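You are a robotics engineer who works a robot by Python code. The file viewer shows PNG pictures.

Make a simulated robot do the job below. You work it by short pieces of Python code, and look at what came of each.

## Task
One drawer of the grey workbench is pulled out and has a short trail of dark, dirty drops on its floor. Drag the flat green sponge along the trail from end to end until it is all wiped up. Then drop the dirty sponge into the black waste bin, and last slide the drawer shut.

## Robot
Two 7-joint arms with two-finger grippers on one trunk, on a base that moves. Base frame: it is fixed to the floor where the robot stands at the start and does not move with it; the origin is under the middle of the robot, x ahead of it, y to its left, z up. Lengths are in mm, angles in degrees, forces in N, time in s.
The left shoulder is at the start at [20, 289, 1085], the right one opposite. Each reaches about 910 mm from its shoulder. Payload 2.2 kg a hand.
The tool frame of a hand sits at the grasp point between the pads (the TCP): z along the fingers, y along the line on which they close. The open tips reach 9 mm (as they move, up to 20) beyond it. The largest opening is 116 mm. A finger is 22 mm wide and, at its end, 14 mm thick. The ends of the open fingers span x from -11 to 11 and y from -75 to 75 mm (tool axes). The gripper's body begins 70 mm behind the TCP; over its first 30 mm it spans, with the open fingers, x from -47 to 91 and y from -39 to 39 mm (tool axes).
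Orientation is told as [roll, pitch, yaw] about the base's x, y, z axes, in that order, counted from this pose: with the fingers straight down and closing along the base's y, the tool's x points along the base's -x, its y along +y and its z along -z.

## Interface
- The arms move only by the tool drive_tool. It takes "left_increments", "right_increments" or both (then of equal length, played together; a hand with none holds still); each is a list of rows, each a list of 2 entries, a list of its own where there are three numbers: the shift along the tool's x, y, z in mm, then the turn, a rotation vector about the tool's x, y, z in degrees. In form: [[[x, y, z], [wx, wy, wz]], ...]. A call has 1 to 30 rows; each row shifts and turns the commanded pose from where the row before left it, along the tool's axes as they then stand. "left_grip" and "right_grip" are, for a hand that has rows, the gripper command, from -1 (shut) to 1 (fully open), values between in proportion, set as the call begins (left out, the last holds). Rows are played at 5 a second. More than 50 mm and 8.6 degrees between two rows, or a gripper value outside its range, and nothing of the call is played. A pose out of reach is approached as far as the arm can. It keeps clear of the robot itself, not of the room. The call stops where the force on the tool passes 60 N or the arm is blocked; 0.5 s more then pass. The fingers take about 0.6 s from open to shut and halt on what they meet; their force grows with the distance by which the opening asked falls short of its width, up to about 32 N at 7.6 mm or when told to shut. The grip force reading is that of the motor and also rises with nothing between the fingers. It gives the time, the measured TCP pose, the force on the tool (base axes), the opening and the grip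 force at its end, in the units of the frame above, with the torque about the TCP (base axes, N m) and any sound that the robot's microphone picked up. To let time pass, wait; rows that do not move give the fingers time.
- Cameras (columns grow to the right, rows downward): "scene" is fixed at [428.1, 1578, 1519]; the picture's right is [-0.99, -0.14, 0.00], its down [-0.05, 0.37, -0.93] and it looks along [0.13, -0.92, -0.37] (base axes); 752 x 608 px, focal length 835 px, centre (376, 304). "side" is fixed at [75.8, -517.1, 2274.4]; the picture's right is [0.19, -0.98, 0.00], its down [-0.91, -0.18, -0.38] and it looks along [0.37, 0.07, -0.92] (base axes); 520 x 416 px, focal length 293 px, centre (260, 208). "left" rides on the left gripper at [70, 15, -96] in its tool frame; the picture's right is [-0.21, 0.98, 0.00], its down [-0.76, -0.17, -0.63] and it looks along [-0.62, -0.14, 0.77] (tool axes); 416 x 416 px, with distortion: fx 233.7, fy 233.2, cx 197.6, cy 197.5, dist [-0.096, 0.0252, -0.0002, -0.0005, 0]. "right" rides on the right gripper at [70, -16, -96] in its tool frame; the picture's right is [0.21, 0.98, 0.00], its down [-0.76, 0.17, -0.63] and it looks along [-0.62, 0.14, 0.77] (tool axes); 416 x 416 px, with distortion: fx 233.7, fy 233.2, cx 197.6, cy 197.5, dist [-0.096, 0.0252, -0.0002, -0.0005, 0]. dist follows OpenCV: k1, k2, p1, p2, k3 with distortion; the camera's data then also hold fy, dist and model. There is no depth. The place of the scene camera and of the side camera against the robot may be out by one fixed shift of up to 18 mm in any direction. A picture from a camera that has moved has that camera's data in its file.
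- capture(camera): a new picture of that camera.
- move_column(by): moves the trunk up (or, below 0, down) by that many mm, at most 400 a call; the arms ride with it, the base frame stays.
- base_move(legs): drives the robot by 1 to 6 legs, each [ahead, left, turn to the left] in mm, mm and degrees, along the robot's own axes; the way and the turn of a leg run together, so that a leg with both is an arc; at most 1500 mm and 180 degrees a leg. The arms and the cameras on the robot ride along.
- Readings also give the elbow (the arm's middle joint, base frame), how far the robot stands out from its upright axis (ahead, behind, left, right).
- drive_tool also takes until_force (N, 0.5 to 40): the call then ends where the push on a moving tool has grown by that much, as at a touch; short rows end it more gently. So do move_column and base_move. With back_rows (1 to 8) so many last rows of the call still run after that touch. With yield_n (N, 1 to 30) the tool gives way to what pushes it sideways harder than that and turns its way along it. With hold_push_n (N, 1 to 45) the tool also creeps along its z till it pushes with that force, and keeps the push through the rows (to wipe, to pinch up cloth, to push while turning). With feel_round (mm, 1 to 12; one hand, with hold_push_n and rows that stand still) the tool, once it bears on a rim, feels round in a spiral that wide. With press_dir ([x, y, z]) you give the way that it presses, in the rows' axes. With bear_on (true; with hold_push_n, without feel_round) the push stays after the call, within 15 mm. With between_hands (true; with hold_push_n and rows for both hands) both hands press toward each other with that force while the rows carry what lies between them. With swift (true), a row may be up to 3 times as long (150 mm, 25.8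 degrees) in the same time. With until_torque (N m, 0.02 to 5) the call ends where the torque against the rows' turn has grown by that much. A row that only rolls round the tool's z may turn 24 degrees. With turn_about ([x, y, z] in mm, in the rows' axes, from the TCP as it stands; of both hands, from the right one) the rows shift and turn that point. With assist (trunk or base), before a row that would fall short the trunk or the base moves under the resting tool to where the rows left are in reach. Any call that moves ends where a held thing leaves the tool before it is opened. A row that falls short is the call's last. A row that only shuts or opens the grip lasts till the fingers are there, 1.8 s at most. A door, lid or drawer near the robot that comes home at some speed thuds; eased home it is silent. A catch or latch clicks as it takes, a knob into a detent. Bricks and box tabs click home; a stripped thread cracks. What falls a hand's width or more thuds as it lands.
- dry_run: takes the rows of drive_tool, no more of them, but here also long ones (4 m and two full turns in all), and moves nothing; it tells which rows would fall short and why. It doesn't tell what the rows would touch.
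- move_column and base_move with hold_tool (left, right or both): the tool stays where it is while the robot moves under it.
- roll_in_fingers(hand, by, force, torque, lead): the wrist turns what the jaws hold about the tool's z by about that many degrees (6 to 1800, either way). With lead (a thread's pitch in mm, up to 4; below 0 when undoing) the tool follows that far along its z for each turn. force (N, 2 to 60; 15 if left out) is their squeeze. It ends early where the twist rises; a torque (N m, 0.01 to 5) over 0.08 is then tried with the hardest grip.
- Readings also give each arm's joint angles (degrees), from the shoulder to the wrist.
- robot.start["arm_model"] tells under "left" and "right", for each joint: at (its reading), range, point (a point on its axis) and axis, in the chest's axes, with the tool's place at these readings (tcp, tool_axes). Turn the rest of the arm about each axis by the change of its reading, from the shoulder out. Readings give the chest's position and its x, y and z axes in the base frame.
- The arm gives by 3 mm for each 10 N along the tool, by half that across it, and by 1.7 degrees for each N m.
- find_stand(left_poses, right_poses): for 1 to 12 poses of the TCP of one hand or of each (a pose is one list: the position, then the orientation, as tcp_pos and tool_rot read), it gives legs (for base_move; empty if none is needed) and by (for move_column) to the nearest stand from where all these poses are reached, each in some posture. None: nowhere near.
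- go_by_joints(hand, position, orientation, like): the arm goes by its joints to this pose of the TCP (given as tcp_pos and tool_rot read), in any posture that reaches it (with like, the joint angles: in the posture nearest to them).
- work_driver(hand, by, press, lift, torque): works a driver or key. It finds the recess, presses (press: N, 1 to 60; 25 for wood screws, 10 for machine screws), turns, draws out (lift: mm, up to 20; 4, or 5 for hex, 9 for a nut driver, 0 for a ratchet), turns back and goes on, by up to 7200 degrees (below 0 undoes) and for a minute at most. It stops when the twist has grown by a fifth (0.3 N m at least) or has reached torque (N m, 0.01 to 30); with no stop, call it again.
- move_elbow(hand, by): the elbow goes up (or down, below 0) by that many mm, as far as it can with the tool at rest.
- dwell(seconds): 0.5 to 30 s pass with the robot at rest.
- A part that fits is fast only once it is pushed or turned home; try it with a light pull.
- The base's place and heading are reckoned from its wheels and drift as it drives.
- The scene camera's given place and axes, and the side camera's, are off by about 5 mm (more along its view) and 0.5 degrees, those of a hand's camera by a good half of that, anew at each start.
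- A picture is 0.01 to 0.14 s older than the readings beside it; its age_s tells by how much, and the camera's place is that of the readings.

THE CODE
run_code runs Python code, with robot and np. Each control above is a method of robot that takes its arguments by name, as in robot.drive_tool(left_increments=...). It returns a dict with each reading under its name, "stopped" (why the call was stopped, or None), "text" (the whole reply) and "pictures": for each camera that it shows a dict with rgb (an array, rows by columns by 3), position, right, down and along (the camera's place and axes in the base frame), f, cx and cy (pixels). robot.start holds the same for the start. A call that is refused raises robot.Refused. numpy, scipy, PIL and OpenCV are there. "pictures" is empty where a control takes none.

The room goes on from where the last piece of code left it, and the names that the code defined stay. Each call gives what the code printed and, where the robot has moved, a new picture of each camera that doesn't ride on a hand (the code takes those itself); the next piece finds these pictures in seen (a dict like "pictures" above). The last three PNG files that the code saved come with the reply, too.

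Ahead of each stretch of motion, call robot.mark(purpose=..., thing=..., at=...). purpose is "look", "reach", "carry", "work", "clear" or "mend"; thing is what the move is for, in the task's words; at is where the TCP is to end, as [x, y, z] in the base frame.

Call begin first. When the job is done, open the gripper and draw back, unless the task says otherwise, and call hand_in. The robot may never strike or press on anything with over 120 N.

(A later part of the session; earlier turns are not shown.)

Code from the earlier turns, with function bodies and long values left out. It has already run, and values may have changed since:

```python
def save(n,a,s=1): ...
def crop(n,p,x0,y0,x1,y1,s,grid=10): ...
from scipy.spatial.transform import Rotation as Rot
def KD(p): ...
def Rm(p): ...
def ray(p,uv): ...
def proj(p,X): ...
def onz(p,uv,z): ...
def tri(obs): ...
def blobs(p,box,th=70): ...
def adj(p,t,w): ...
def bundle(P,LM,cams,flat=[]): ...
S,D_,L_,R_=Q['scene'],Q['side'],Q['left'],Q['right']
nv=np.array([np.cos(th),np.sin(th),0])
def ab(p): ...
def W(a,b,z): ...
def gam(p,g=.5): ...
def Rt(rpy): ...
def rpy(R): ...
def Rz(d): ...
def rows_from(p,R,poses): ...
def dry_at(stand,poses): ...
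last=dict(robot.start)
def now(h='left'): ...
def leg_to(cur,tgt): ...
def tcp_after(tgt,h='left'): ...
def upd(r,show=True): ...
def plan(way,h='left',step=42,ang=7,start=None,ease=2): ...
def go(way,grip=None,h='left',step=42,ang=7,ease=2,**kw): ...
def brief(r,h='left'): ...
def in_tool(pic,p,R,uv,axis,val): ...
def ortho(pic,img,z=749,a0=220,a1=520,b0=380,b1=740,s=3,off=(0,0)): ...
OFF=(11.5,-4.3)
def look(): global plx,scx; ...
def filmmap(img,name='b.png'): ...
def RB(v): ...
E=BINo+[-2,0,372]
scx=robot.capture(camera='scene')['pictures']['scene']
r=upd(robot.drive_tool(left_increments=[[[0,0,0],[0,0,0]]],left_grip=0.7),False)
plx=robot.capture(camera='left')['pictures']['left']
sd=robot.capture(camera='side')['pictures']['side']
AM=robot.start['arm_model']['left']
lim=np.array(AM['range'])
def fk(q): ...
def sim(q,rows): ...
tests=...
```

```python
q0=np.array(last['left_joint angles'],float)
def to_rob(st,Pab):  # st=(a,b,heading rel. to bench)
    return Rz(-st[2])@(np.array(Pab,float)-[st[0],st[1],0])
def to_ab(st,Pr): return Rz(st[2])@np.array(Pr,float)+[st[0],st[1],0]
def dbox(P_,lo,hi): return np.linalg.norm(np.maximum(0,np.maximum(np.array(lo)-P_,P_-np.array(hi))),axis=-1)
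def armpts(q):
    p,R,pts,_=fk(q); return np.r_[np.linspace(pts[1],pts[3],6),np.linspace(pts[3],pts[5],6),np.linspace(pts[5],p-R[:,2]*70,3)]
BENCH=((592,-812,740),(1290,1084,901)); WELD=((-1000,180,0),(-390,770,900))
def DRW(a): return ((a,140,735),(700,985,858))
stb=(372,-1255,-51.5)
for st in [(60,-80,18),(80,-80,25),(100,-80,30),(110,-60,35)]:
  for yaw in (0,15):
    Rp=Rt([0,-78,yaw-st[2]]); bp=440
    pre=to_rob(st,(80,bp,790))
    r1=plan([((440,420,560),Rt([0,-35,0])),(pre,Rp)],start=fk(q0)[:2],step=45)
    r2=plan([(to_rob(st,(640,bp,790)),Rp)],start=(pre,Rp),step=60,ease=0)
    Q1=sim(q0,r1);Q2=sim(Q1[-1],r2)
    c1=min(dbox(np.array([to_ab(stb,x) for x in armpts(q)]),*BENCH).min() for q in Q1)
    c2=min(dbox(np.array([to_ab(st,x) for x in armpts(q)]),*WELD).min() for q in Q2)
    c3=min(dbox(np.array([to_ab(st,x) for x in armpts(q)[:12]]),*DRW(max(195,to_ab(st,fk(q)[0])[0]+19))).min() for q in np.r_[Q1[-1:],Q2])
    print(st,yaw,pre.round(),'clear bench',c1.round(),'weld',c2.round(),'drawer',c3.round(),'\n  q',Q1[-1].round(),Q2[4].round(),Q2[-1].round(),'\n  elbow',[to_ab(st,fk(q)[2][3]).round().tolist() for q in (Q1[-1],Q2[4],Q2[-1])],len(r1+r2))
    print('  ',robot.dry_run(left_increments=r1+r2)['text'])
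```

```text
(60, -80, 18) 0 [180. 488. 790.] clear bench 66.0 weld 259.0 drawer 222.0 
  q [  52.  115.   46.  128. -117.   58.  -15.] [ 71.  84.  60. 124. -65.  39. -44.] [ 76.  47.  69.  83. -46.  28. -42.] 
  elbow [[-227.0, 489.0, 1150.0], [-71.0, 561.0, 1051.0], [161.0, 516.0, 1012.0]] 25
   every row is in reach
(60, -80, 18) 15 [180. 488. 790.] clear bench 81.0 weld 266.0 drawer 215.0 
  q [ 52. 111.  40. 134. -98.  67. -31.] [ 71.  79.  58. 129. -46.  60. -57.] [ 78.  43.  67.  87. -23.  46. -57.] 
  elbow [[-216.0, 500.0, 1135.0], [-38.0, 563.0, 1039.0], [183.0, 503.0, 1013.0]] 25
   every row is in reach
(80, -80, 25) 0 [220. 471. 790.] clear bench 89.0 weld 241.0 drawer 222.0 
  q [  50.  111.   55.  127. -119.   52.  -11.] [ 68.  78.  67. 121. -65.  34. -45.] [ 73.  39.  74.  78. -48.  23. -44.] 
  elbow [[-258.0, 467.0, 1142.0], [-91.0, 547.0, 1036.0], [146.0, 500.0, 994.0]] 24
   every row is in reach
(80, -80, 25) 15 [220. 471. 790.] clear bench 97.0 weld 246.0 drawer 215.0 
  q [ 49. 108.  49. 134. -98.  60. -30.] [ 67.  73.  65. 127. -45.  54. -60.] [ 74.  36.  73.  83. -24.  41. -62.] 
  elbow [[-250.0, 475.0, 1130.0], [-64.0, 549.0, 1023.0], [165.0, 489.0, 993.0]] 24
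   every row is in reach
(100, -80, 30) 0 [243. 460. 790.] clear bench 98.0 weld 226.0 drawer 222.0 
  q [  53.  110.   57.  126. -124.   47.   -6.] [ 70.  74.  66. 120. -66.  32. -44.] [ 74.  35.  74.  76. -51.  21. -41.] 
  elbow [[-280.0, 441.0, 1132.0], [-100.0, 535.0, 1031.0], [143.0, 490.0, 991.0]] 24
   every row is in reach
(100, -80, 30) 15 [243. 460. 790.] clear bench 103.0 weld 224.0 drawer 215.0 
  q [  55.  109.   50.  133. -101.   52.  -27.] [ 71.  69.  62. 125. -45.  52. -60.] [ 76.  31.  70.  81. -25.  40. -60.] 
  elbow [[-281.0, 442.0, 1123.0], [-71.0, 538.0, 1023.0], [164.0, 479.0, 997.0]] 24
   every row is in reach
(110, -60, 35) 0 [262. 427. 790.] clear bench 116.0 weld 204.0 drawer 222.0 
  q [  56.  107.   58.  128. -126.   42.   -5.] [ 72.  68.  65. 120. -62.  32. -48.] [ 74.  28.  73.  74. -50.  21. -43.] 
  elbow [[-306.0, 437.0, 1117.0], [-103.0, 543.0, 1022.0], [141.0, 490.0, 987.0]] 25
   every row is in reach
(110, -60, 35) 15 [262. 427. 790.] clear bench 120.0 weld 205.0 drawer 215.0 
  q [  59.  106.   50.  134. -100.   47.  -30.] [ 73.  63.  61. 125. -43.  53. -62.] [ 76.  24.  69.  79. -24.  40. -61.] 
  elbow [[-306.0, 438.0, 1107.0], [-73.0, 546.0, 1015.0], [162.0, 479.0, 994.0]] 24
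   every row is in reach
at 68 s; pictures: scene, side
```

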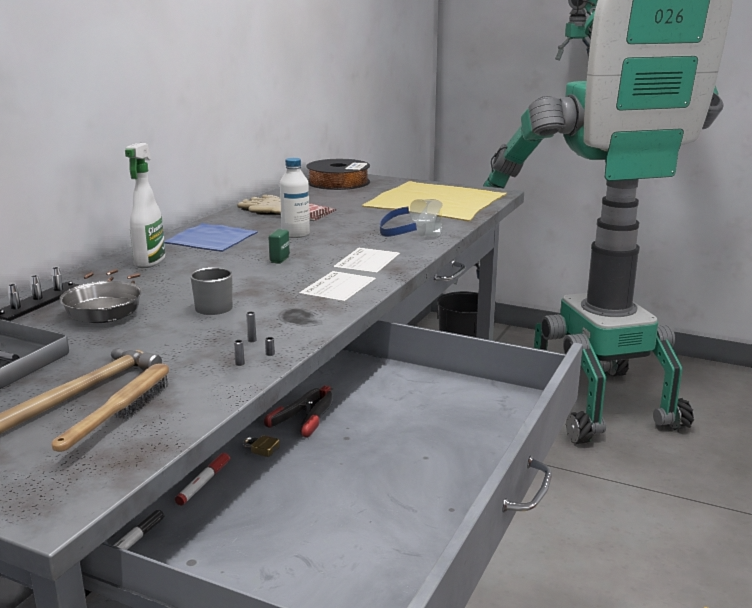

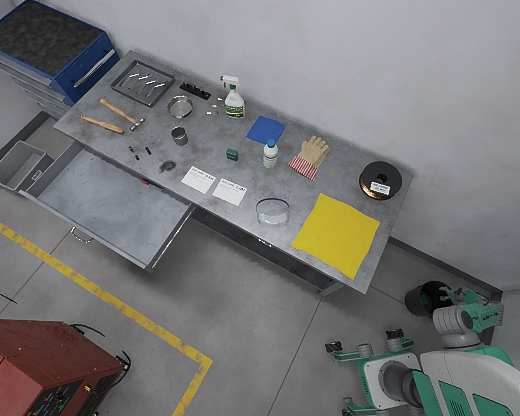

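```python
st=(100,-80,30); yaw=10; bp=440
Rp=Rt([0,-78,yaw-st[2]]); pre=to_rob(st,(90,bp,790))
for way in [[((470,390,600),Rt([0,-30,0])),((400,420,780),Rt([0,-58,-12]))],[((480,380,620),Rt([0,-25,0])),((410,410,810),Rt([0,-50,-12]))],[((480,370,640),Rt([0,-20,0])),((390,400,800),Rt([0,-45,-12]))]]:
    r1=plan(way+[(pre,Rp)],start=fk(q0)[:2],step=45,ang=8)
    Q1=sim(q0,r1)
    print(len(r1),[int(dbox(np.array([to_ab(stb,x) for x in armpts(q)]),*BENCH).min()) for q in Q1],Q1[-1].round())
    print([to_ab(stb,fk(q)[2][3]).round().tolist() for q in Q1[-8:]])
def sweep(a,b,n=30):
    l=leg_to(np.array(a,float),b); out=[]
    for f in np.linspace(0,1,n):
        t=l[2]*f; d=Rz(a[2]+t/2)[:2,:2]@np.array(l[:2])*f*np.sinc(np.radians(t)/2/np.pi); out.append((a[0]+d[0],a[1]+d[1],a[2]+t))
    return out
AP=np.r_[armpts(Q1[-1]),[pre+Rp[:,2]*20]]
WH=np.array([(sx*290,sy*255,100) for sx in(-1,1) for sy in (-1,1)])
RA=np.array([(521,-41,1210),(303,-284,1316)])
for mid in [(60,-950,30),(20,-1050,30),(0,-1100,30),(60,-1100,20)]:
    path=sweep(stb,mid)+sweep(mid,st)
    f=lambda PP,box:min(dbox(np.array([to_ab(s,x) for x in PP]),*box).min() for s in path).round()
    print(mid,'arm-bench',f(AP,BENCH),'arm-drawer',f(AP,DRW(195)),'wheel-shelf',f(WH,((635,-770,0),(1290,1050,300))),'wheel-bin',f(WH,((964,-1411,0),(964,-1411,300))),'wheel-weld',f(WH,WELD),'right-wall',f(RA,((-2000,-2500,0),(2000,-1872,3000))),'min a',min(to_ab(s,x)[0] for s in path for x in WH).round())
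for q in [(-350,-1100),(-350,-700),(-300,-300),(-200,-1400)]: print(q,proj(S,W(*q,0)).round(),proj(D_,W(*q,0)).round())
```

```text
16 [333, 333, 333, 333, 329, 306, 277, 250, 224, 197, 175, 145, 105, 7, 16, 27] [113. 145.  35. 131. -41. -24. -99.]
[[955.0, -968.0, 1062.0], [934.0, -920.0, 1066.0], [904.0, -872.0, 1066.0], [867.0, -830.0, 1062.0], [799.0, -780.0, 1038.0], [637.0, -765.0, 921.0], [633.0, -758.0, 934.0], [628.0, -751.0, 949.0]]
17 [333, 333, 333, 333, 333, 333, 333, 333, 324, 296, 243, 111, 81, 67, 62, 49, 44] [ 101.  137.   33.  131.   15.  -19. -152.]
[[961.0, -996.0, 1133.0], [937.0, -928.0, 1115.0], [865.0, -838.0, 1009.0], [801.0, -795.0, 983.0], [742.0, -763.0, 987.0], [697.0, -745.0, 1001.0], [674.0, -738.0, 1009.0], [664.0, -736.0, 1012.0]]
17 [333, 333, 333, 333, 333, 333, 333, 333, 333, 330, 279, 242, 239, 215, 180, 154, 141] [164.  75. -69. 131. -96.  69. -26.]
[[962.0, -1023.0, 1163.0], [942.0, -947.0, 1148.0], [917.0, -897.0, 1140.0], [913.0, -901.0, 1168.0], [910.0, -900.0, 1176.0], [909.0, -895.0, 1167.0], [910.0, -891.0, 1155.0], [910.0, -888.0, 1147.0]]
(60, -950, 30) arm-bench 0.0 arm-drawer 86.0 wheel-shelf 74.0 wheel-bin 229.0 wheel-weld 215.0 right-wall 184.0 min a -319.0
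(20, -1050, 30) arm-bench 0.0 arm-drawer 86.0 wheel-shelf 135.0 wheel-bin 229.0 wheel-weld 215.0 right-wall 184.0 min a -359.0
(0, -1100, 30) arm-bench 0.0 arm-drawer 86.0 wheel-shelf 156.0 wheel-bin 229.0 wheel-weld 215.0 right-wall 184.0 min a -379.0
(60, -1100, 20) arm-bench 0.0 arm-drawer 53.0 wheel-shelf 153.0 wheel-bin 229.0 wheel-weld 215.0 right-wall 184.0 min a -300.0
(-350, -1100) [809. 471.] [302. 472.]
(-350, -700) [809. 541.] [246. 434.]
(-300, -300) [788. 626.] [198. 390.]
(-200, -1400) [763. 420.] [357. 476.]
at 68 s; pictures: none, as the robot has not moved
```

```python
res=[]
for st in [(110,-120,35),(120,-100,40),(140,-100,40),(140,-130,35),(160,-100,45),(170,-80,50)]:
  for bp in (400,440):
    y0=50
    Rp=Rt([0,-78,y0-st[2]]); pre=to_rob(st,(100,bp-15,790))
    r1=plan([((440,385,520),Rt([0,-35,10])),(pre,Rp)],start=fk(q0)[:2],step=45,ang=8)
    r2=plan([(to_rob(st,(175,bp-10,790)),Rt([0,-78,32-st[2]])),(to_rob(st,(640,bp-5,790)),Rt([0,-78,15-st[2]]))],start=(pre,Rp),step=70,ang=10,ease=0)
    Q1=sim(q0,r1);Q2=sim(Q1[-1],r2)
    c1=min(dbox(np.array([to_ab(stb,x) for x in armpts(q)]),*BENCH).min() for q in Q1)
    c2=min(dbox(np.array([to_ab(st,x) for x in armpts(q)]),*WELD).min() for q in np.r_[Q1[-1:],Q2])
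    c3=min(dbox(np.array([to_ab(st,x) for x in armpts(q)[:12]]),*DRW(max(195,to_ab(st,fk(q)[0])[0]+19))).min() for q in np.r_[Q1[-1:],Q2])
    print(st,bp,pre.round(),'clear bench',c1.round(),'weld',c2.round(),'drawer',c3.round(),'\n  q',Q1[-1].round(),Q2[4].round(),Q2[-1].round(),'\n  elbow',fk(Q1[-1])[2][3].round(),[to_ab(st,fk(q)[2][3]).round().tolist() for q in (Q1[-1],Q2[4],Q2[-1])],len(r1+r2))
    print('  ',robot.dry_run(left_increments=r1+r2)['text'])
```

```text
(110, -120, 35) 400 [281. 419. 790.] clear bench 167.0 weld 237.0 drawer 190.0 
  q [ 65.  79.  37. 142. -57.  98. -57.] [ 81.  55.  50. 120. -36.  65. -59.] [ 80.  23.  60.  74. -27.  39. -51.] 
  elbow [  88.  644. 1027.] [[-188.0, 458.0, 1027.0], [-21.0, 489.0, 1030.0], [171.0, 417.0, 1010.0]] 22
   left hand would fall short: row 13 (row 13: joint 4 at its end (1 is at the shoulder); short by 9.0 mm and 1.0 degrees; another posture of the arm reaches the last pose; with assist the robot looks for a place from which the rows are in reach)
(110, -120, 35) 440 [304. 452. 790.] clear bench 157.0 weld 223.0 drawer 192.0 
  q [ 70.  87.  38. 142. -55.  87. -55.] [ 82.  58.  53. 119. -37.  58. -56.] [ 81.  24.  62.  72. -29.  34. -47.] 
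  elbow [  49.  652. 1049.] [[-224.0, 443.0, 1049.0], [-40.0, 491.0, 1038.0], [163.0, 424.0, 1016.0]] 22
   every row is in reach
(120, -100, 40) 400 [296. 384. 790.] clear bench 182.0 weld 225.0 drawer 190.0 
  q [ 66.  74.  37. 142. -56.  99. -60.] [ 81.  48.  50. 119. -35.  66. -59.] [ 79.  16.  59.  71. -27.  38. -51.] 
  elbow [ 120.  634. 1014.] [[-195.0, 463.0, 1014.0], [-19.0, 494.0, 1027.0], [169.0, 415.0, 1005.0]] 22
   left hand would fall short: row 13 (row 13: joint 4 at its end (1 is at the shoulder); short by 13.0 mm and 1.0 degrees; another posture of the arm reaches the last pose; with assist the robot looks for a place from which the rows are in reach)
(120, -100, 40) 440 [322. 415. 790.] clear bench 174.0 weld 212.0 drawer 191.0 
  q [ 71.  81.  38. 142. -54.  88. -57.] [ 83.  51.  51. 118. -35.  59. -56.] [ 81.  17.  61.  70. -29.  34. -47.] 
  elbow [  86.  646. 1038.] [[-229.0, 450.0, 1038.0], [-37.0, 497.0, 1038.0], [162.0, 422.0, 1013.0]] 22
   every row is in reach
(140, -100, 40) 400 [281. 397. 790.] clear bench 169.0 weld 225.0 drawer 192.0 
  q [ 64.  78.  36. 142. -60.  96. -59.] [ 80.  52.  50. 121. -37.  65. -60.] [ 79.  19.  60.  76. -27.  40. -53.] 
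  elbow [  94.  642. 1022.] [[-201.0, 452.0, 1022.0], [-23.0, 495.0, 1023.0], [171.0, 428.0, 1004.0]] 22
   left hand would fall short: row 13, 14 (row 13: joint 4 at its end (1 is at the shoulder); short by 15.0 mm and 2.0 degrees; another posture of the arm reaches the last pose; with assist the robot looks for a place from which the rows are in reach)
(140, -100, 40) 440 [307. 428. 790.] clear bench 160.0 weld 214.0 drawer 191.0 
  q [ 70.  85.  37. 142. -58.  85. -56.] [ 82.  55.  52. 120. -38.  59. -57.] [ 80.  21.  61.  75. -29.  36. -49.] 
  elbow [  59.  651. 1045.] [[-233.0, 437.0, 1045.0], [-40.0, 496.0, 1035.0], [165.0, 435.0, 1014.0]] 22
   every row is in reach
(140, -130, 35) 400 [263. 445. 790.] clear bench 146.0 weld 237.0 drawer 191.0 
  q [ 62.  87.  37. 142. -62.  92. -55.] [ 77.  62.  53. 123. -40.  62. -60.] [ 79.  28.  62.  81. -28.  40. -54.] 
  elbow [  41.  653. 1047.] [[-201.0, 428.0, 1047.0], [-34.0, 478.0, 1026.0], [170.0, 427.0, 1008.0]] 22
   every row is in reach
(140, -130, 35) 440 [286. 478. 790.] clear bench 143.0 weld 230.0 drawer 192.0 
  q [ 67.  94.  40. 141. -60.  81. -52.] [ 78.  65.  56. 121. -40.  55. -57.] [ 79.  30.  64.  78. -31.  35. -50.] 
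  elbow [   5.  654. 1066.] [[-231.0, 409.0, 1066.0], [-51.0, 478.0, 1034.0], [163.0, 432.0, 1013.0]] 22
   every row is in reach
(160, -100, 45) 400 [301. 385. 790.] clear bench 172.0 weld 206.0 drawer 191.0 
  q [ 68.  79.  36. 142. -60.  89. -59.] [ 80.  49.  51. 121. -38.  62. -60.] [ 79.  15.  60.  75. -28.  38. -53.] 
  elbow [  93.  643. 1029.] [[-229.0, 421.0, 1029.0], [-34.0, 479.0, 1024.0], [166.0, 415.0, 1004.0]] 22
   every row is in reach
(160, -100, 45) 440 [329. 414. 790.] clear bench 166.0 weld 200.0 drawer 192.0 
  q [ 73.  84.  38. 141. -57.  79. -57.] [ 83.  51.  52. 119. -38.  56. -56.] [ 80.  17.  62.  73. -31.  33. -48.] 
  elbow [  65.  650. 1046.] [[-254.0, 406.0, 1046.0], [-48.0, 480.0, 1036.0], [161.0, 421.0, 1013.0]] 22
   every row is in reach
(170, -80, 50) 400 [311. 353. 790.] clear bench 183.0 weld 191.0 drawer 191.0 
  q [ 67.  74.  38. 142. -59.  88. -62.] [ 80.  43.  52. 120. -37.  62. -61.] [ 78.  10.  61.  73. -28.  37. -54.] 
  elbow [ 119.  635. 1018.] [[-240.0, 419.0, 1018.0], [-39.0, 480.0, 1017.0], [161.0, 413.0, 996.0]] 22
   left hand would fall short: row 13 (row 13: joint 4 at its end (1 is at the shoulder); short by 4.0 mm and 0.0 degrees; another posture of the arm reaches the last pose; with assist the robot looks for a place from which the rows are in reach)
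(170, -80, 50) 440 [342. 378. 790.] clear bench 172.0 weld 181.0 drawer 192.0 
  q [ 66.  80.  46. 141. -56.  77. -60.] [ 78.  47.  58. 118. -37.  54. -61.] [ 77.  12.  67.  72. -30.  31. -54.] 
  elbow [  87.  645. 1033.] [[-268.0, 402.0, 1033.0], [-65.0, 479.0, 1015.0], [150.0, 420.0, 994.0]] 21
   every row is in reach
at 68 s; pictures: scene, side
```

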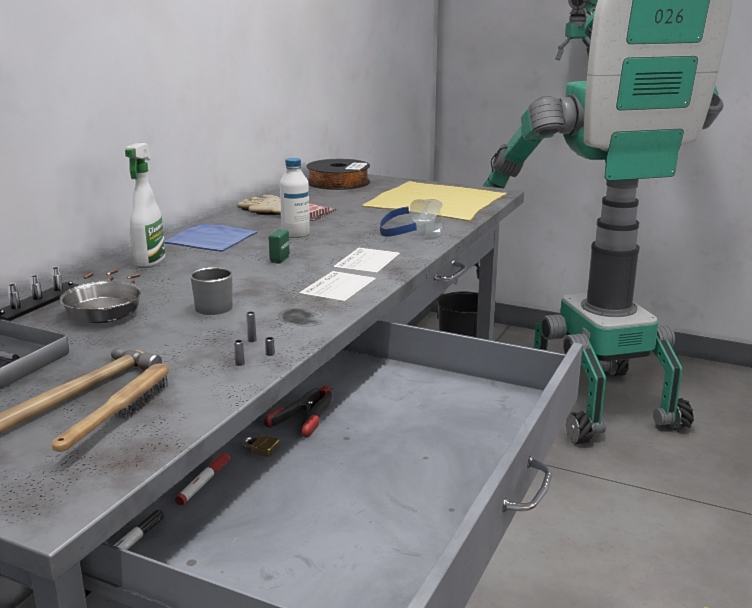

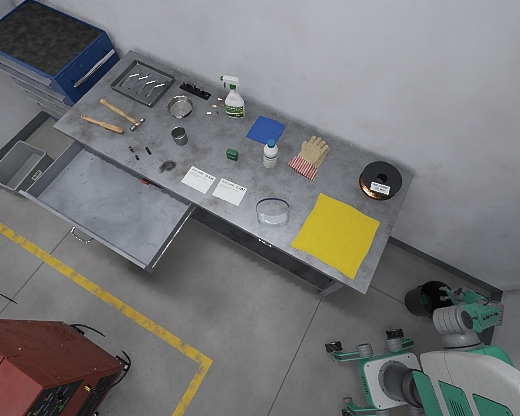

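```python
st=(125,-110,42); bp=440
Rp=Rt([0,-78,40-st[2]]); pre=to_rob(st,(90,bp-15,790))
wayR=[((450,385,520),Rt([0,-35,8])),(pre,Rp)]
r1=plan(wayR,start=fk(q0)[:2],step=45,ang=8)
r2=plan([(to_rob(st,(175,bp-10,790)),Rt([0,-78,28-st[2]])),(to_rob(st,(650,bp-5,790)),Rt([0,-78,10-st[2]]))],start=(pre,Rp),step=70,ang=10,ease=0)
Q1=sim(q0,r1);Q2=sim(Q1[-1],r2)
print(pre,[int(dbox(np.array([to_ab(stb,x) for x in armpts(q)]),*BENCH).min()) for q in Q1]); print(np.r_[Q1,Q2].round())
print(robot.dry_run(left_increments=r1+r2)['text'])
def chk(q,mids):
  p_,R_1=fk(q)[:2]; AP=np.r_[armpts(q),[p_+R_1[:,2]*20]]
  for mid in mids:
    pts=[stb]+mid+[st]; path=sum([sweep(a,b) for a,b in zip(pts[:-1],pts[1:])],[])
    f=lambda PP,box:min(dbox(np.array([to_ab(s,x) for x in PP]),*box).min() for s in path).round()
    print(mid,'arm-bench',f(AP,BENCH),'arm-drawer',f(AP,DRW(195)),'arm-weld',f(AP,WELD),'wheel-shelf',f(WH,((635,-770,0),(1290,1050,300))),'wheel-bin',f(WH,((964,-1411,0),(964,-1411,300))),'wheel-weld',f(WH,WELD),'right-wall',f(RA,((-2000,-2500,0),(2000,-1872,3000))),'min a',min(to_ab(s,x)[0] for s in path for x in WH).round())
chk(Q1[-1],[[(60,-1100,42)],[(60,-1250,42)],[(20,-1200,42)],[(100,-1300,42)],[(130,-1220,-30),(90,-850,42)],[(100,-1200,-25),(90,-800,42)]])
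```

```text
[331.97480551 421.00205285 790.        ] [333, 333, 333, 330, 309, 277, 249, 223, 200, 182, 165, 154, 150]
[[ 65.  -1. -17.  52.  75. -13. -54.]
 [ 69.  21.  25.  64.  54.  13. -75.]
 [ 68.  34.  40.  78.  27.  28. -66.]
 [ 68.  42.  45.  89.  12.  38. -60.]
 [ 68.  48.  47.  99.   0.  46. -56.]
 [ 69.  54.  47. 107.  -9.  52. -55.]
 [ 70.  60.  47. 114. -18.  57. -54.]
 [ 70.  66.  46. 120. -27.  61. -54.]
 [ 71.  72.  45. 126. -36.  64. -55.]
 [ 71.  78.  44. 131. -45.  65. -55.]
 [ 71.  84.  43. 135. -54.  65. -55.]
 [ 71.  89.  43. 137. -60.  65. -54.]
 [ 71.  91.  43. 138. -64.  64. -54.]
 [ 75.  85.  46. 135. -60.  56. -54.]
 [ 77.  76.  49. 131. -54.  54. -56.]
 [ 79.  67.  52. 126. -47.  54. -57.]
 [ 80.  58.  55. 120. -41.  53. -57.]
 [ 81.  49.  57. 112. -37.  50. -56.]
 [ 81.  41.  59. 103. -35.  45. -54.]
 [ 81.  33.  61.  92. -34.  39. -52.]
 [ 80.  25.  64.  79. -36.  32. -48.]
 [ 77.  16.  68.  63. -43.  23. -41.]]
every row is in reach
[(60, -1100, 42)] arm-bench 0.0 arm-drawer 90.0 arm-weld 172.0 wheel-shelf 124.0 wheel-bin 229.0 wheel-weld 321.0 right-wall 184.0 min a -326.0
[(60, -1250, 42)] arm-bench 0.0 arm-drawer 90.0 arm-weld 173.0 wheel-shelf 124.0 wheel-bin 229.0 wheel-weld 321.0 right-wall 184.0 min a -326.0
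[(20, -1200, 42)] arm-bench 0.0 arm-drawer 90.0 arm-weld 168.0 wheel-shelf 124.0 wheel-bin 229.0 wheel-weld 321.0 right-wall 184.0 min a -366.0
[(100, -1300, 42)] arm-bench 7.0 arm-drawer 90.0 arm-weld 179.0 wheel-shelf 124.0 wheel-bin 229.0 wheel-weld 321.0 right-wall 184.0 min a -286.0
[(130, -1220, -30), (90, -850, 42)] arm-bench 0.0 arm-drawer 90.0 arm-weld 175.0 wheel-shelf 124.0 wheel-bin 229.0 wheel-weld 321.0 right-wall 184.0 min a -296.0
[(100, -1200, -25), (90, -800, 42)] arm-bench 20.0 arm-drawer 90.0 arm-weld 174.0 wheel-shelf 124.0 wheel-bin 229.0 wheel-weld 321.0 right-wall 184.0 min a -296.0
at 68 s; pictures: scene, side
```

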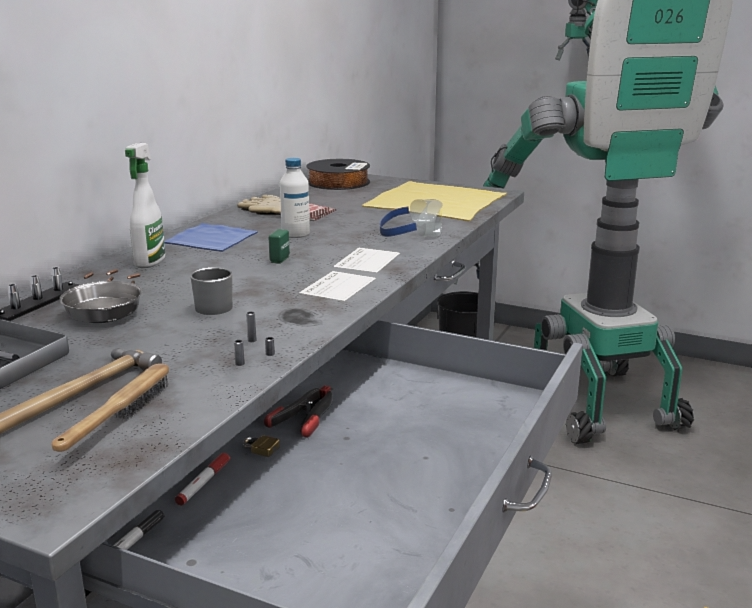

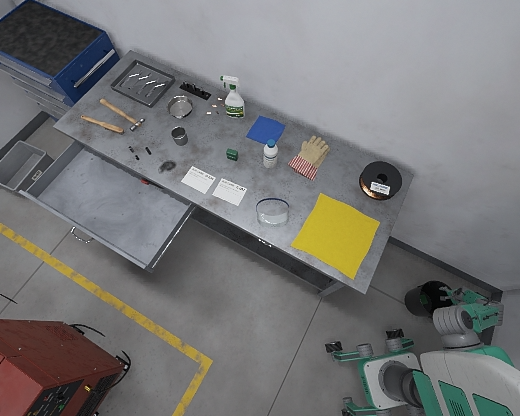

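```python
p_,R_1=fk(Q1[-1])[:2]; AP=np.r_[armpts(Q1[-1]),[p_+R_1[:,2]*20]]
RAD=np.r_[np.full(len(AP)-1,70.),20.]; RAD[:2]=90
WH=np.array([(sx*280,sy*250,100) for sx in(-1,1) for sy in (-1,1)],float)
RA=np.array([(521,-41,1210),(303,-284,1316),(-260,-250,1400)],float)
def tf(path,PP):
    path=np.array(path);h=np.radians(path[:,2])[:,None];c,s=np.cos(h),np.sin(h)
    return np.stack([path[:,:1]+c*PP[:,0]-s*PP[:,1],path[:,1:2]+s*PP[:,0]+c*PP[:,1],PP[:,2]+0*c],-1)
def sweep2(a,b,n=25):
    d=complex(b[0]-a[0],b[1]-a[1]);t=np.radians(b[2]-a[2]);f=np.linspace(0,1,n)
    z=d*f*np.sinc(t*f/2/np.pi)/np.sinc(t/2/np.pi)*np.exp(1j*t*(f-1)/2)
    return np.c_[a[0]+z.real,a[1]+z.imag,a[2]+np.degrees(t)*f]
def ev(mid):
    pts=[stb]+[tuple(m) for m in mid]+[st]; path=np.concatenate([sweep2(a,b) for a,b in zip(pts[:-1],pts[1:])])
    A=tf(path,AP);Wh=tf(path,WH)
    o=dict(bench=(dbox(A,*BENCH)-RAD).min(),drawer=(dbox(A,*DRW(195))-RAD).min(),shelf=dbox(Wh,(635,-770,0),(1290,1050,300)).min(),bin=dbox(Wh,(964,-1411,0),(964,-1411,300)).min()-122,
      wall=min(tf(path,RA)[...,1].min()-75,Wh[...,1].min())+1872,mina=Wh[...,0][Wh[...,1]<-750].min(),
      L=np.sqrt((np.diff(path[:,:2],axis=0)**2).sum(1)+(np.diff(path[:,2])*5)**2).sum())
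    return o
def cost(x):
    o=ev(x.reshape(-1,3)); return o['L']+10*(max(0,70-o['bench'])+max(0,60-o['drawer'])+max(0,80-o['shelf'])+max(0,80-o['bin'])+max(0,90-o['wall'])+max(0,-190-o['mina']))
from scipy.optimize import differential_evolution as de
for n in (1,2):
    s=de(cost,[(0,400),(-1450,-600),(-55,70)]*n,seed=1,maxiter=120,popsize=15,tol=1e-4)
    print(s.x.round(),{k:round(v) for k,v in ev(s.x.reshape(-1,3)).items()})
```

```text
[  250. -1323.    47.] {'bench': -47, 'drawer': 60, 'shelf': 80, 'bin': 119, 'wall': 109, 'mina': -195, 'L': 1736}
[  178. -1300.   -35.   237. -1239.    46.] {'bench': 28, 'drawer': 60, 'shelf': 80, 'bin': 119, 'wall': 90, 'mina': -195, 'L': 1768}
at 68 s; pictures: none, as the robot has not moved
```

```python
GL=((630,-400,900),(830,-190,985))
for hi,pit,yw in [((500,430,1050),-70,5),((460,500,1050),-70,10),((540,400,1040),-60,0),((480,450,1010),-45,0),((520,330,1030),-55,-10)]:
    Rh=Rt([0,pit,yw]); hi=np.array(hi,float)
    r1=plan([((500,390,560),Rt([0,-35,8])),(hi,Rh)],start=fk(q0)[:2],step=45,ang=8)
    w2_=[(to_rob(st,(130,450,920)),Rt([0,-72,35-st[2]])),(to_rob(st,(140,bp-10,795)),Rt([0,-78,28-st[2]]))]
    r2=plan(w2_,start=(hi,Rh),step=70,ang=12,ease=0)
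    r3=plan([(to_rob(st,(650,bp-5,790)),Rt([0,-78,10-st[2]]))],start=w2_[-1],step=130,ang=10,ease=0)
    Q1=sim(q0,r1);Q2=sim(Q1[-1],r2);Q3=sim(Q2[-1],r3)
    print(hi,pit,len(r1+r2+r3),'bench',min(dbox(np.array([to_ab(stb,x) for x in armpts(q)]),*BENCH).min() for q in Q1).round(),'elbow',fk(Q1[-1])[2][3].round(),to_ab(st,hi).round(),'\n ',Q1[-1].round(),Q2[len(Q2)//2].round(),Q2[-1].round(),Q3[-1].round())
    print('  ',robot.dry_run(left_increments=(r1+r2+r3)[:30])['text'])
```

```text
[ 500.  430. 1050.] -70 26 bench 219.0 elbow [  68.  652. 1101.] [ 209.  544. 1050.] 
  [ 123.   87.   64.  137.   31.   59. -106.] [ 114.  117.   45.  142.    4.   35. -114.] [ 133.  131.   11.  135.  -25.   13. -113.] [ 168.  145.  -30.  111.   25.   52. -170.]
   left hand would fall short: row 18, 19, 20, 21, 22, 23 (row 18: joint 4 at its end (1 is at the shoulder); short by 12.0 mm and 1.0 degrees; another posture of the arm reaches the last pose; with assist the robot looks for a place from which the rows are in reach)
[ 460.  500. 1050.] -70 27 bench 154.0 elbow [  -5.  653. 1052.] [ 132.  569. 1050.] 
  [ 126.  101.   65.  139.   36.   58. -118.] [ 119.  119.   41.  142.    8.   35. -120.] [ 134.  133.   12.  135.  -16.   12. -122.] [ 168.  145.  -30.  111.   25.   52. -170.]
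   left hand would fall short: row 19, 20, 21, 22, 23, 24 (row 19: joint 4 at its end (1 is at the shoulder); short by 19.0 mm and 1.0 degrees; another posture of the arm reaches the last pose; with assist the robot looks for a place from which the rows are in reach)
[ 540.  400. 1040.] -60 26 bench 274.0 elbow [ 119.  636. 1145.] [ 259.  549. 1040.] 
  [ 129.   76.   58.  128.   47.   55. -112.] [ 119.  119.   44.  142.   14.   37. -123.] [ 134.  134.   12.  135.  -12.   12. -126.] [ 168.  145.  -30.  111.   25.   52. -170.]
   left hand would fall short: row 19, 20, 21, 22, 23 (row 19: joint 4 at its end (1 is at the shoulder); short by 34.0 mm and 2.0 degrees; another posture of the arm reaches the last pose; with assist the robot looks for a place from which the rows are in reach)
[ 480.  450. 1010.] -45 26 bench 234.0 elbow [  65.  651. 1118.] [ 181.  546. 1010.] 
  [ 150.   85.   41.  129.   68.   63. -132.] [ 137.  134.   32.  142.   27.   39. -150.] [ 136.  141.   14.  135.   18.   12. -160.] [ 168.  145.  -30.  111.   25.   52. -170.]
   left hand would fall short: row 19, 20, 21, 22, 23 (row 19: joint 4 at its end (1 is at the shoulder); short by 42.0 mm and 8.0 degrees; another posture of the arm reaches the last pose; with assist the robot looks for a place from which the rows are in reach)
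[ 520.  330. 1030.] -55 26 bench 283.0 elbow [ 143.  624. 1167.] [ 291.  483. 1030.] 
  [ 130.   70.   57.  131.   54.   53. -114.] [ 122.  121.   43.  142.   17.   37. -127.] [ 134.  135.   12.  135.   -7.   12. -132.] [ 168.  145.  -30.  111.   25.   52. -170.]
   left hand would fall short: row 19, 20, 21, 22, 23 (row 19: joint 4 at its end (1 is at the shoulder); short by 44.0 mm and 4.0 degrees; another posture of the arm reaches the last pose; with assist the robot looks for a place from which the rows are in reach)
at 68 s; pictures: scene, side
```

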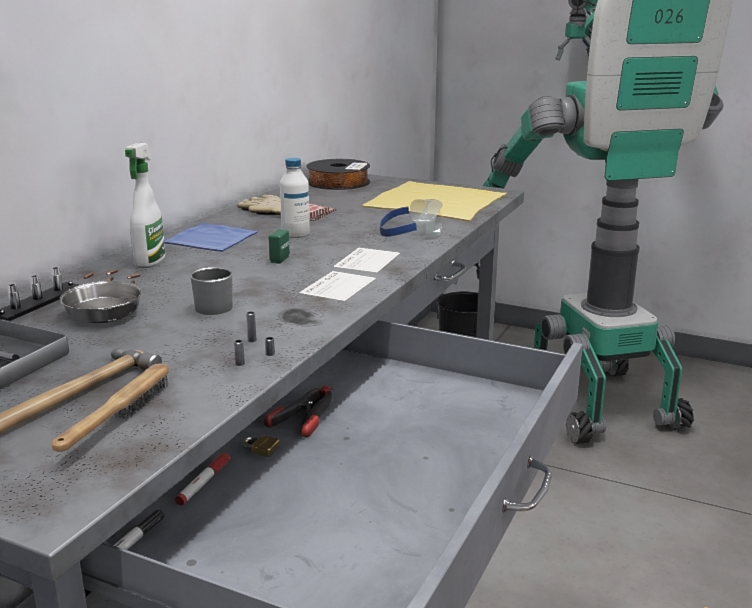

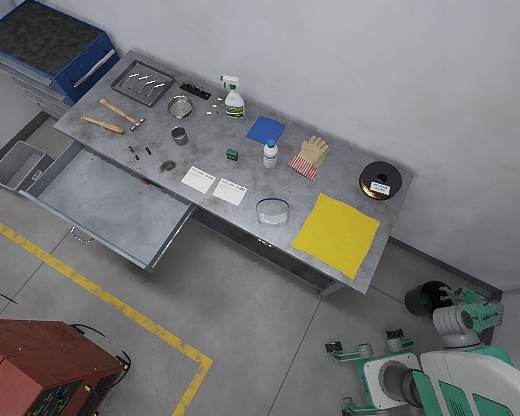

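```python
stb=(376.6,-1265.4,-50.75)
im=scx['rgb'].copy()
p,R,_=now()
def T2(Pr): return W(*to_ab(stb,Pr))
print([proj(S,T2((0,0,z))).round(1) for z in (400,600,800)], proj(S,T2(fk(q0)[0])), proj(D_,T2((-225,235,60))),proj(D_,T2((225,235,60))))
Rp=Rt([0,-78,40-st[2]]); pre=to_rob(st,(90,bp-25,790))
wayR=[((450,385,520),Rt([0,-35,8])),(pre,Rp)]
r1=plan(wayR,start=fk(q0)[:2],step=45,ang=8); Q1=sim(q0,r1)
p_,R_1=fk(Q1[-1])[:2]; AP=np.r_[armpts(Q1[-1]),[p_+R_1[:,2]*20]]
for mid in [[(130,-1290,-35),(170,-1200,42)],[(120,-1290,-30),(150,-1150,42)],[(110,-1280,-30),(130,-1100,42)],[(130,-1300,-25),(160,-1150,42)]]:
    print(mid,{k:round(v) for k,v in ev(mid).items()})
crop('a.png',gam(scx,.8),500,150,752,500,3,20)
```

```text
[array([607.6, 305.2]), array([613.6, 252.6]), array([619.9, 197.3])] [466.99273838 274.32212397] [331.86146513 339.31168528] [394.06505576 327.02896134]
[(130, -1290, -35), (170, -1200, 42)] {'bench': 26, 'drawer': 59, 'shelf': 108, 'bin': 111, 'wall': 101, 'mina': -243, 'L': 1751}
[(120, -1290, -30), (150, -1150, 42)] {'bench': 13, 'drawer': 64, 'shelf': 119, 'bin': 111, 'wall': 102, 'mina': -247, 'L': 1711}
[(110, -1280, -30), (130, -1100, 42)] {'bench': 10, 'drawer': 69, 'shelf': 131, 'bin': 111, 'wall': 102, 'mina': -257, 'L': 1687}
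[(130, -1300, -25), (160, -1150, 42)] {'bench': 7, 'drawer': 61, 'shelf': 113, 'bin': 111, 'wall': 102, 'mina': -229, 'L': 1695}
at 68 s; pictures: a.png
```

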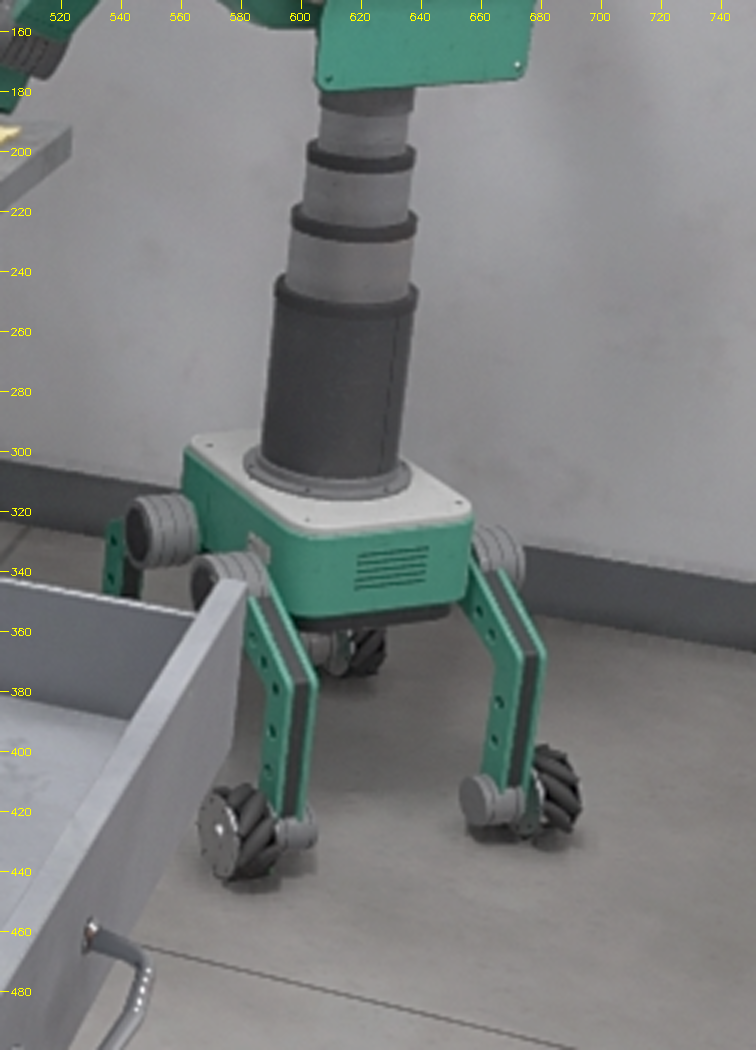

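```python
def cost(x):
    o=ev(x.reshape(-1,3)); return o['L']+10*(max(0,75-o['bench'])+max(0,60-o['drawer'])+max(0,80-o['shelf'])+max(0,80-o['bin'])+max(0,85-o['wall'])+max(0,-255-o['mina']))
s=de(cost,[(0,400),(-1450,-600),(-55,60)]*2,seed=2,maxiter=200,popsize=15,tol=1e-5)
print(s.x.round(),{k:round(v) for k,v in ev(s.x.reshape(-1,3)).items()})
for mid in [[(115,-1290,-40),(115,-1280,42)],[(115,-1295,-35),(115,-1270,20)],[(115,-1295,-35),(115,-1270,30)]]:
    print(mid,{k:round(v) for k,v in ev(mid).items()})
    pts=[stb]+mid+[st]; path=np.concatenate([sweep2(a,b) for a,b in zip(pts[:-1],pts[1:])]); d=dbox(tf(path,AP),*BENCH); print(d.min(0).round(),d.argmin(0))
```

```text
[  120. -1299.   -40.   120. -1143.    39.] {'bench': 56, 'drawer': 60, 'shelf': 131, 'bin': 111, 'wall': 85, 'mina': -255, 'L': 1730}
[(115, -1290, -40), (115, -1280, 42)] {'bench': 48, 'drawer': 70, 'shelf': 135, 'bin': 111, 'wall': 95, 'mina': -260, 'L': 1849}
[335. 289. 244. 204. 173. 157. 157. 122. 118. 148. 195. 236. 236. 214.
 183. 133.] [ 4  8 12 15 19 21 21 21 20 19 18 28 28 31 33 35]
[(115, -1295, -35), (115, -1270, 20)] {'bench': 31, 'drawer': -18, 'shelf': 89, 'bin': 111, 'wall': 96, 'mina': -258, 'L': 1724}
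[332. 282. 236. 195. 167. 157. 157. 115. 101. 127. 174. 224. 224. 213.
 181. 129.] [ 5  8 11 14 17 12 12 19 18 18 17 17 17 32 35 38]
[(115, -1295, -35), (115, -1270, 30)] {'bench': 31, 'drawer': 22, 'shelf': 111, 'bin': 111, 'wall': 96, 'mina': -258, 'L': 1765}
[332. 282. 236. 195. 167. 157. 157. 115. 101. 127. 174. 224. 224. 214.
 182. 130.] [ 5  8 11 14 17 12 12 19 18 18 17 17 17 31 33 36]
at 68 s; pictures: none, as the robot has not moved
```

```python
h=last['robot x, y, heading'][2]
way=[(RB(q),Rz(h)@Rq) for q,Rq in wayR]
robot.mark(purpose='clear',thing='black waste bin',at=way[-1][0].round().tolist())
r=go(way,grip=-0.95,step=42,ang=7)
q1=np.array(last['left_joint angles'],float)
p_,R_1=fk(q1)[:2]; AP=np.r_[armpts(q1),[p_+R_1[:,2]*20]]; print(p_,fk(q1)[2][3])
for mid in [[(120,-1295,-42),(120,-1160,40)],[(115,-1295,-45),(120,-1160,40)]]:
    print(mid,{k:round(v) for k,v in ev(mid).items()})
prx=robot.capture(camera='right')['pictures']['right']; crop('r.png',gam(prx,.7),200,0,416,140,4,20)
```

```text
time_s: 71.7
left_tcp_pos: [443.6, -1477.1, 791.3]
left_tool_rot: [1.7, -78.1, -73.9]
left_contact_force: [1.0, 0.4, 0.7]
left_torque: [0.03, 0.01, 0.03]
left_width: 2.4
left_gripper_force: 0.0
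left_joint angles: [78.5, 92.1, 34.8, 140.3, -63.9, 65.2, -55.8]
left_elbow: [566.8, -1105.2, 1059.6]
left joints allow a turn about the tool's z of: [110.0, -220.0]
trunk travel left (down, up): [-228.0, 262.0]
robot x, y, heading: [-55.0, -1307.2, -70.4]
chest position: [-51.9, -1309.7, 1084.1] 
stopped: None
[325.83593876 414.93499352 797.13402452] [  18.83629131  654.39812646 1060.09963231]
[(120, -1295, -42), (120, -1160, 40)] {'bench': 56, 'drawer': 64, 'shelf': 132, 'bin': 111, 'wall': 88, 'mina': -255, 'L': 1748}
[(115, -1295, -45), (120, -1160, 40)] {'bench': 54, 'drawer': 64, 'shelf': 132, 'bin': 111, 'wall': 87, 'mina': -260, 'L': 1765}
at 72 s; pictures: scene, side, r.png
```

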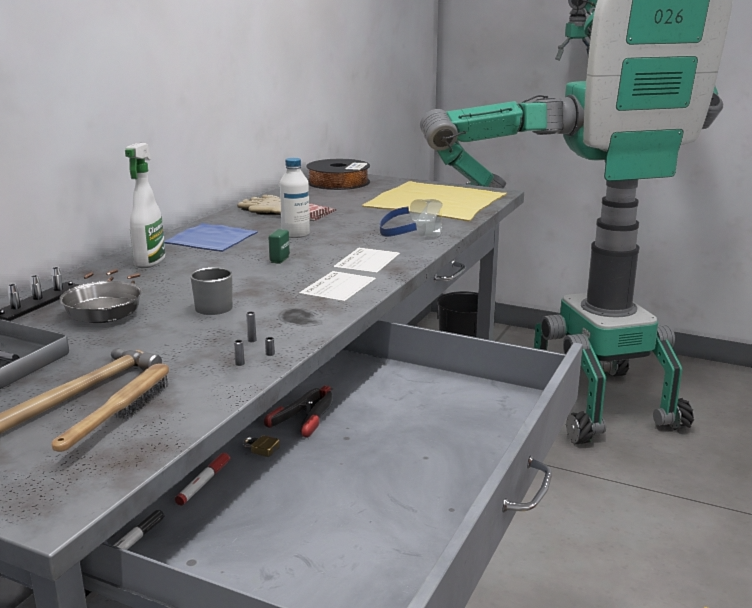

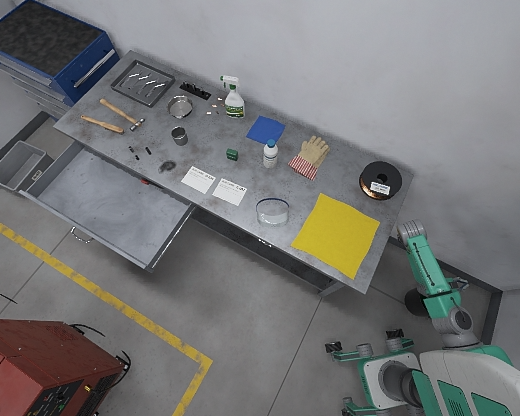

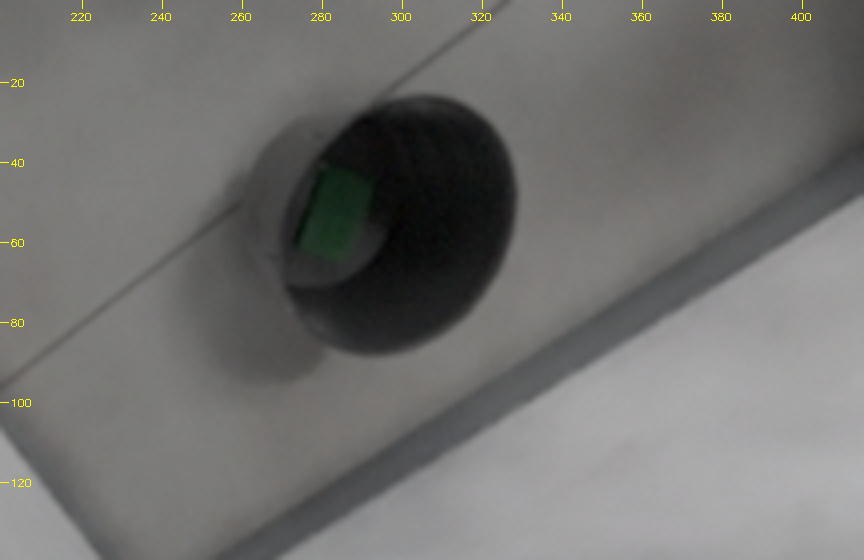

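```python
m1=(120,-1295,-42); m2=(120,-1160,40)
legs=[leg_to(np.array(stb),m1),leg_to(np.array(m1,float),m2)]; print(legs)
def odo_of(cur_true,tgt):
    d=to_rob(cur_true,(tgt[0],tgt[1],0)); c=RB(d); return [c[0],c[1],last['robot x, y, heading'][2]+tgt[2]-cur_true[2]]
o2=odo_of(stb,m2); print(o2)
robot.mark(purpose='reach',thing='drawer',at=tcp_after(o2))
r=upd(robot.base_move(legs=legs))
plx=robot.capture(camera='left')['pictures']['left']; crop('l.png',plx,0,0,416,416,2,20)
prx=robot.capture(camera='right')['pictures']['right']; crop('r.png',prx,0,0,416,416,2.5,20)
```

```text
[[-155.7621796526844, -206.3678415476714, 8.75], [-2.56984774983948, 147.22647898519628, 82.0]]
[np.float64(-261.21350276753617), np.float64(-1121.650245819771), 20.349999999999994]
time_s: 77.2
left_tcp_pos: [-111.5, -611.7, 792.3]
left_tool_rot: [1.8, -77.8, 17.9]
left_contact_force: [0.8, -0.2, -0.8]
left_torque: [-0.01, -0.01, 0.01]
left_width: 2.4
left_gripper_force: 0.1
left_joint angles: [78.5, 92.0, 34.8, 140.5, -63.8, 65.3, -56.1]
left_elbow: [-486.5, -506.0, 1058.9]
right_tcp_pos: [237.0, -969.4, 1216.1]
right_tool_rot: [-0.1, 0.1, 21.8]
right_contact_force: [0.8, -0.3, 0.5]
right_torque: [0.01, 0.01, -0.01]
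right_width: 114.2
right_gripper_force: 0.1
right_joint angles: [129.8, 5.0, 79.3, 56.2, 127.2, 106.3, -127.1]
right_elbow: [125.5, -1276.6, 1313.6]
trunk travel left (down, up): [-228.0, 262.0]
robot x, y, heading: [-261.6, -1119.6, 21.7]
stands out: [574.0, 296.0, 728.0, 363.0]
chest position: [-261.3, -1112.7, 1084.1]
chest axes: [[0.9289, 0.3703, -0.0029], [-0.3703, 0.9289, -0.003], [0.0015, 0.0039, 1.0]]
at 77 s; pictures: scene, side, l.png, r.png
```

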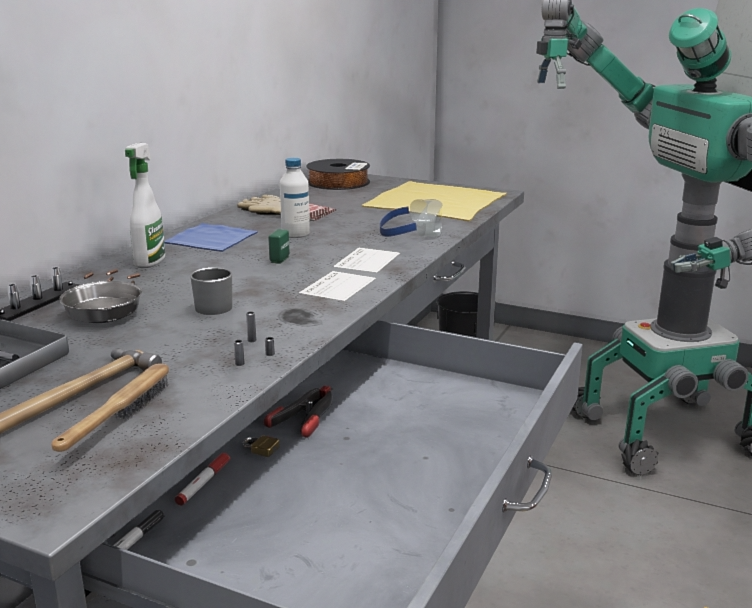

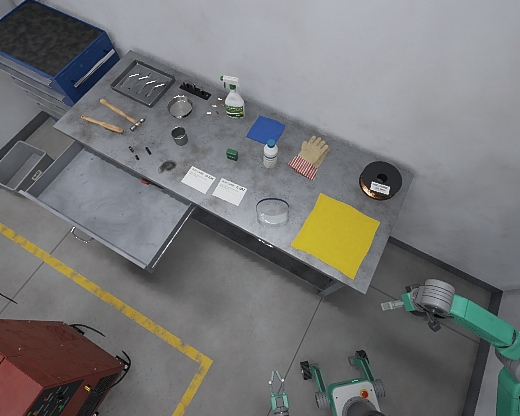

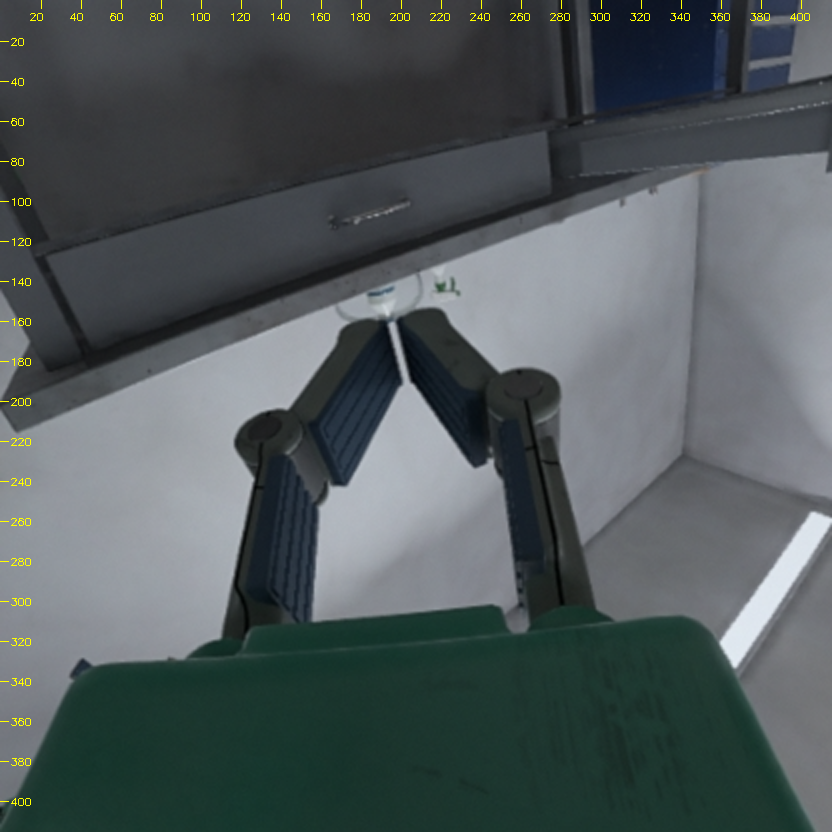

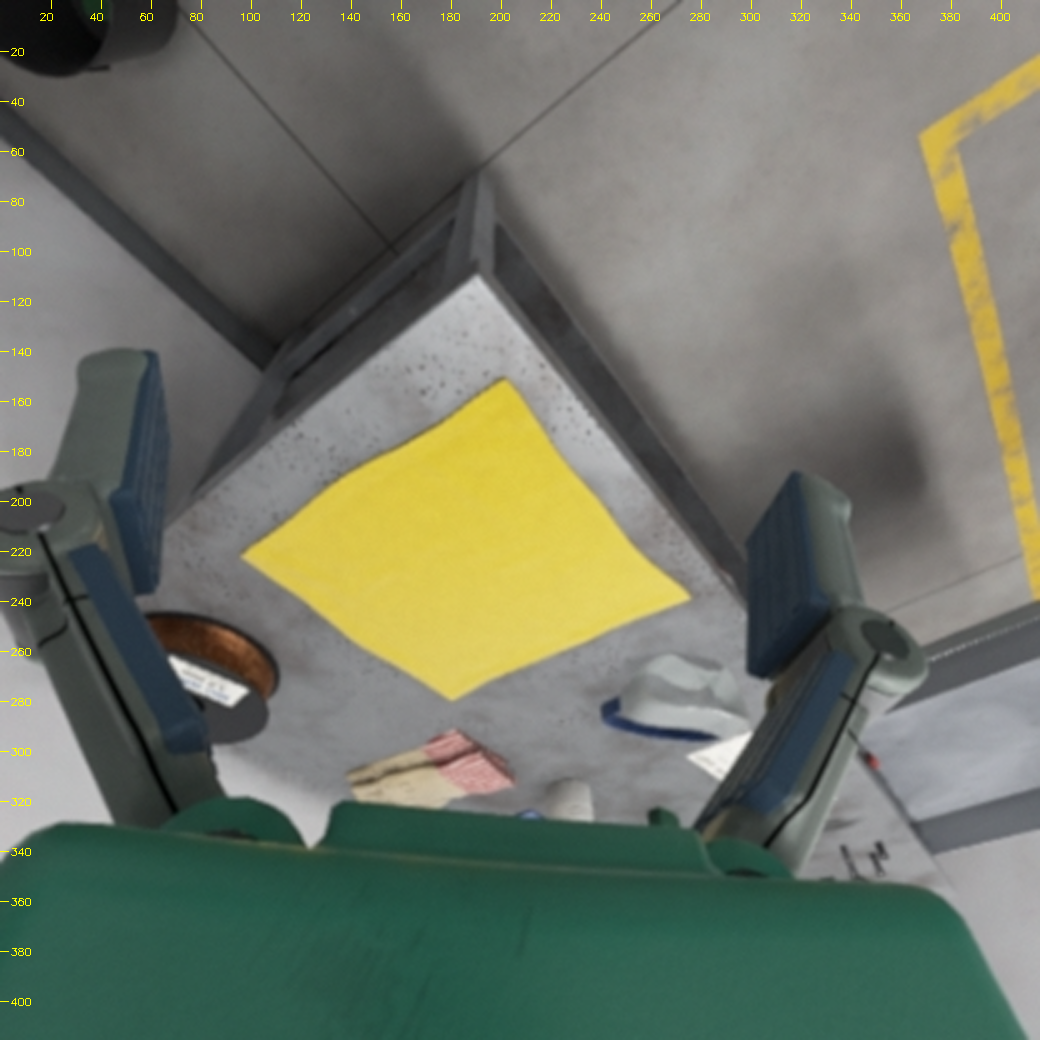

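```python
c0=ab(onz(prx,(191,109),901)); c1=ab(onz(prx,(298,245),901)); c2=ab(onz(prx,(374,342),901)); c3=ab(onz(prx,(68,209),901)); print(c0,c1,c2,c3)
print([np.degrees(np.arctan2(-(c-c0)[0],(c-c0)[1])) for c in (c1,c2)],np.degrees(np.arctan2((c3-c0)[1],(c3-c0)[0])))
rot=np.degrees(np.arctan2(-(c1-c0)[0],(c1-c0)[1]))
x,y,h=last['robot x, y, heading']; ro=ab([x,y,901])
tr=np.array([592,-814,0])+Rz(-rot)@(ro-c0); cur=(tr[0],tr[1],h+18-rot); print(cur)
p,R,_=now(); tipr=Rz(-h)@(p+R[:,2]*18-[x,y,0])
print('tip',to_ab(cur,tipr),ab(tri([(S,(673,266)),(D_,(274.5,371))])[0]))
print('tip at stand',to_ab(st,tipr))
```

```text
[ 573.1 -805.9  901. ] [ 570.5 -332.2  901. ] [552.3 746.5 901. ] [ 960.  -805.6  901. ]
[np.float64(0.3144765269567469), np.float64(0.7676377905325523)] 0.04442680384878321
(np.float64(114.24268297355286), np.float64(-1151.082847424325), np.float64(39.38552347304326))
tip [ 116.92435474 -610.89513817  788.49803063] [ 115.4 -616.5  791.4]
tip at stand [103.03800751 429.7477406  788.49803063]
at 77 s; pictures: none, as the robot has not moved
```

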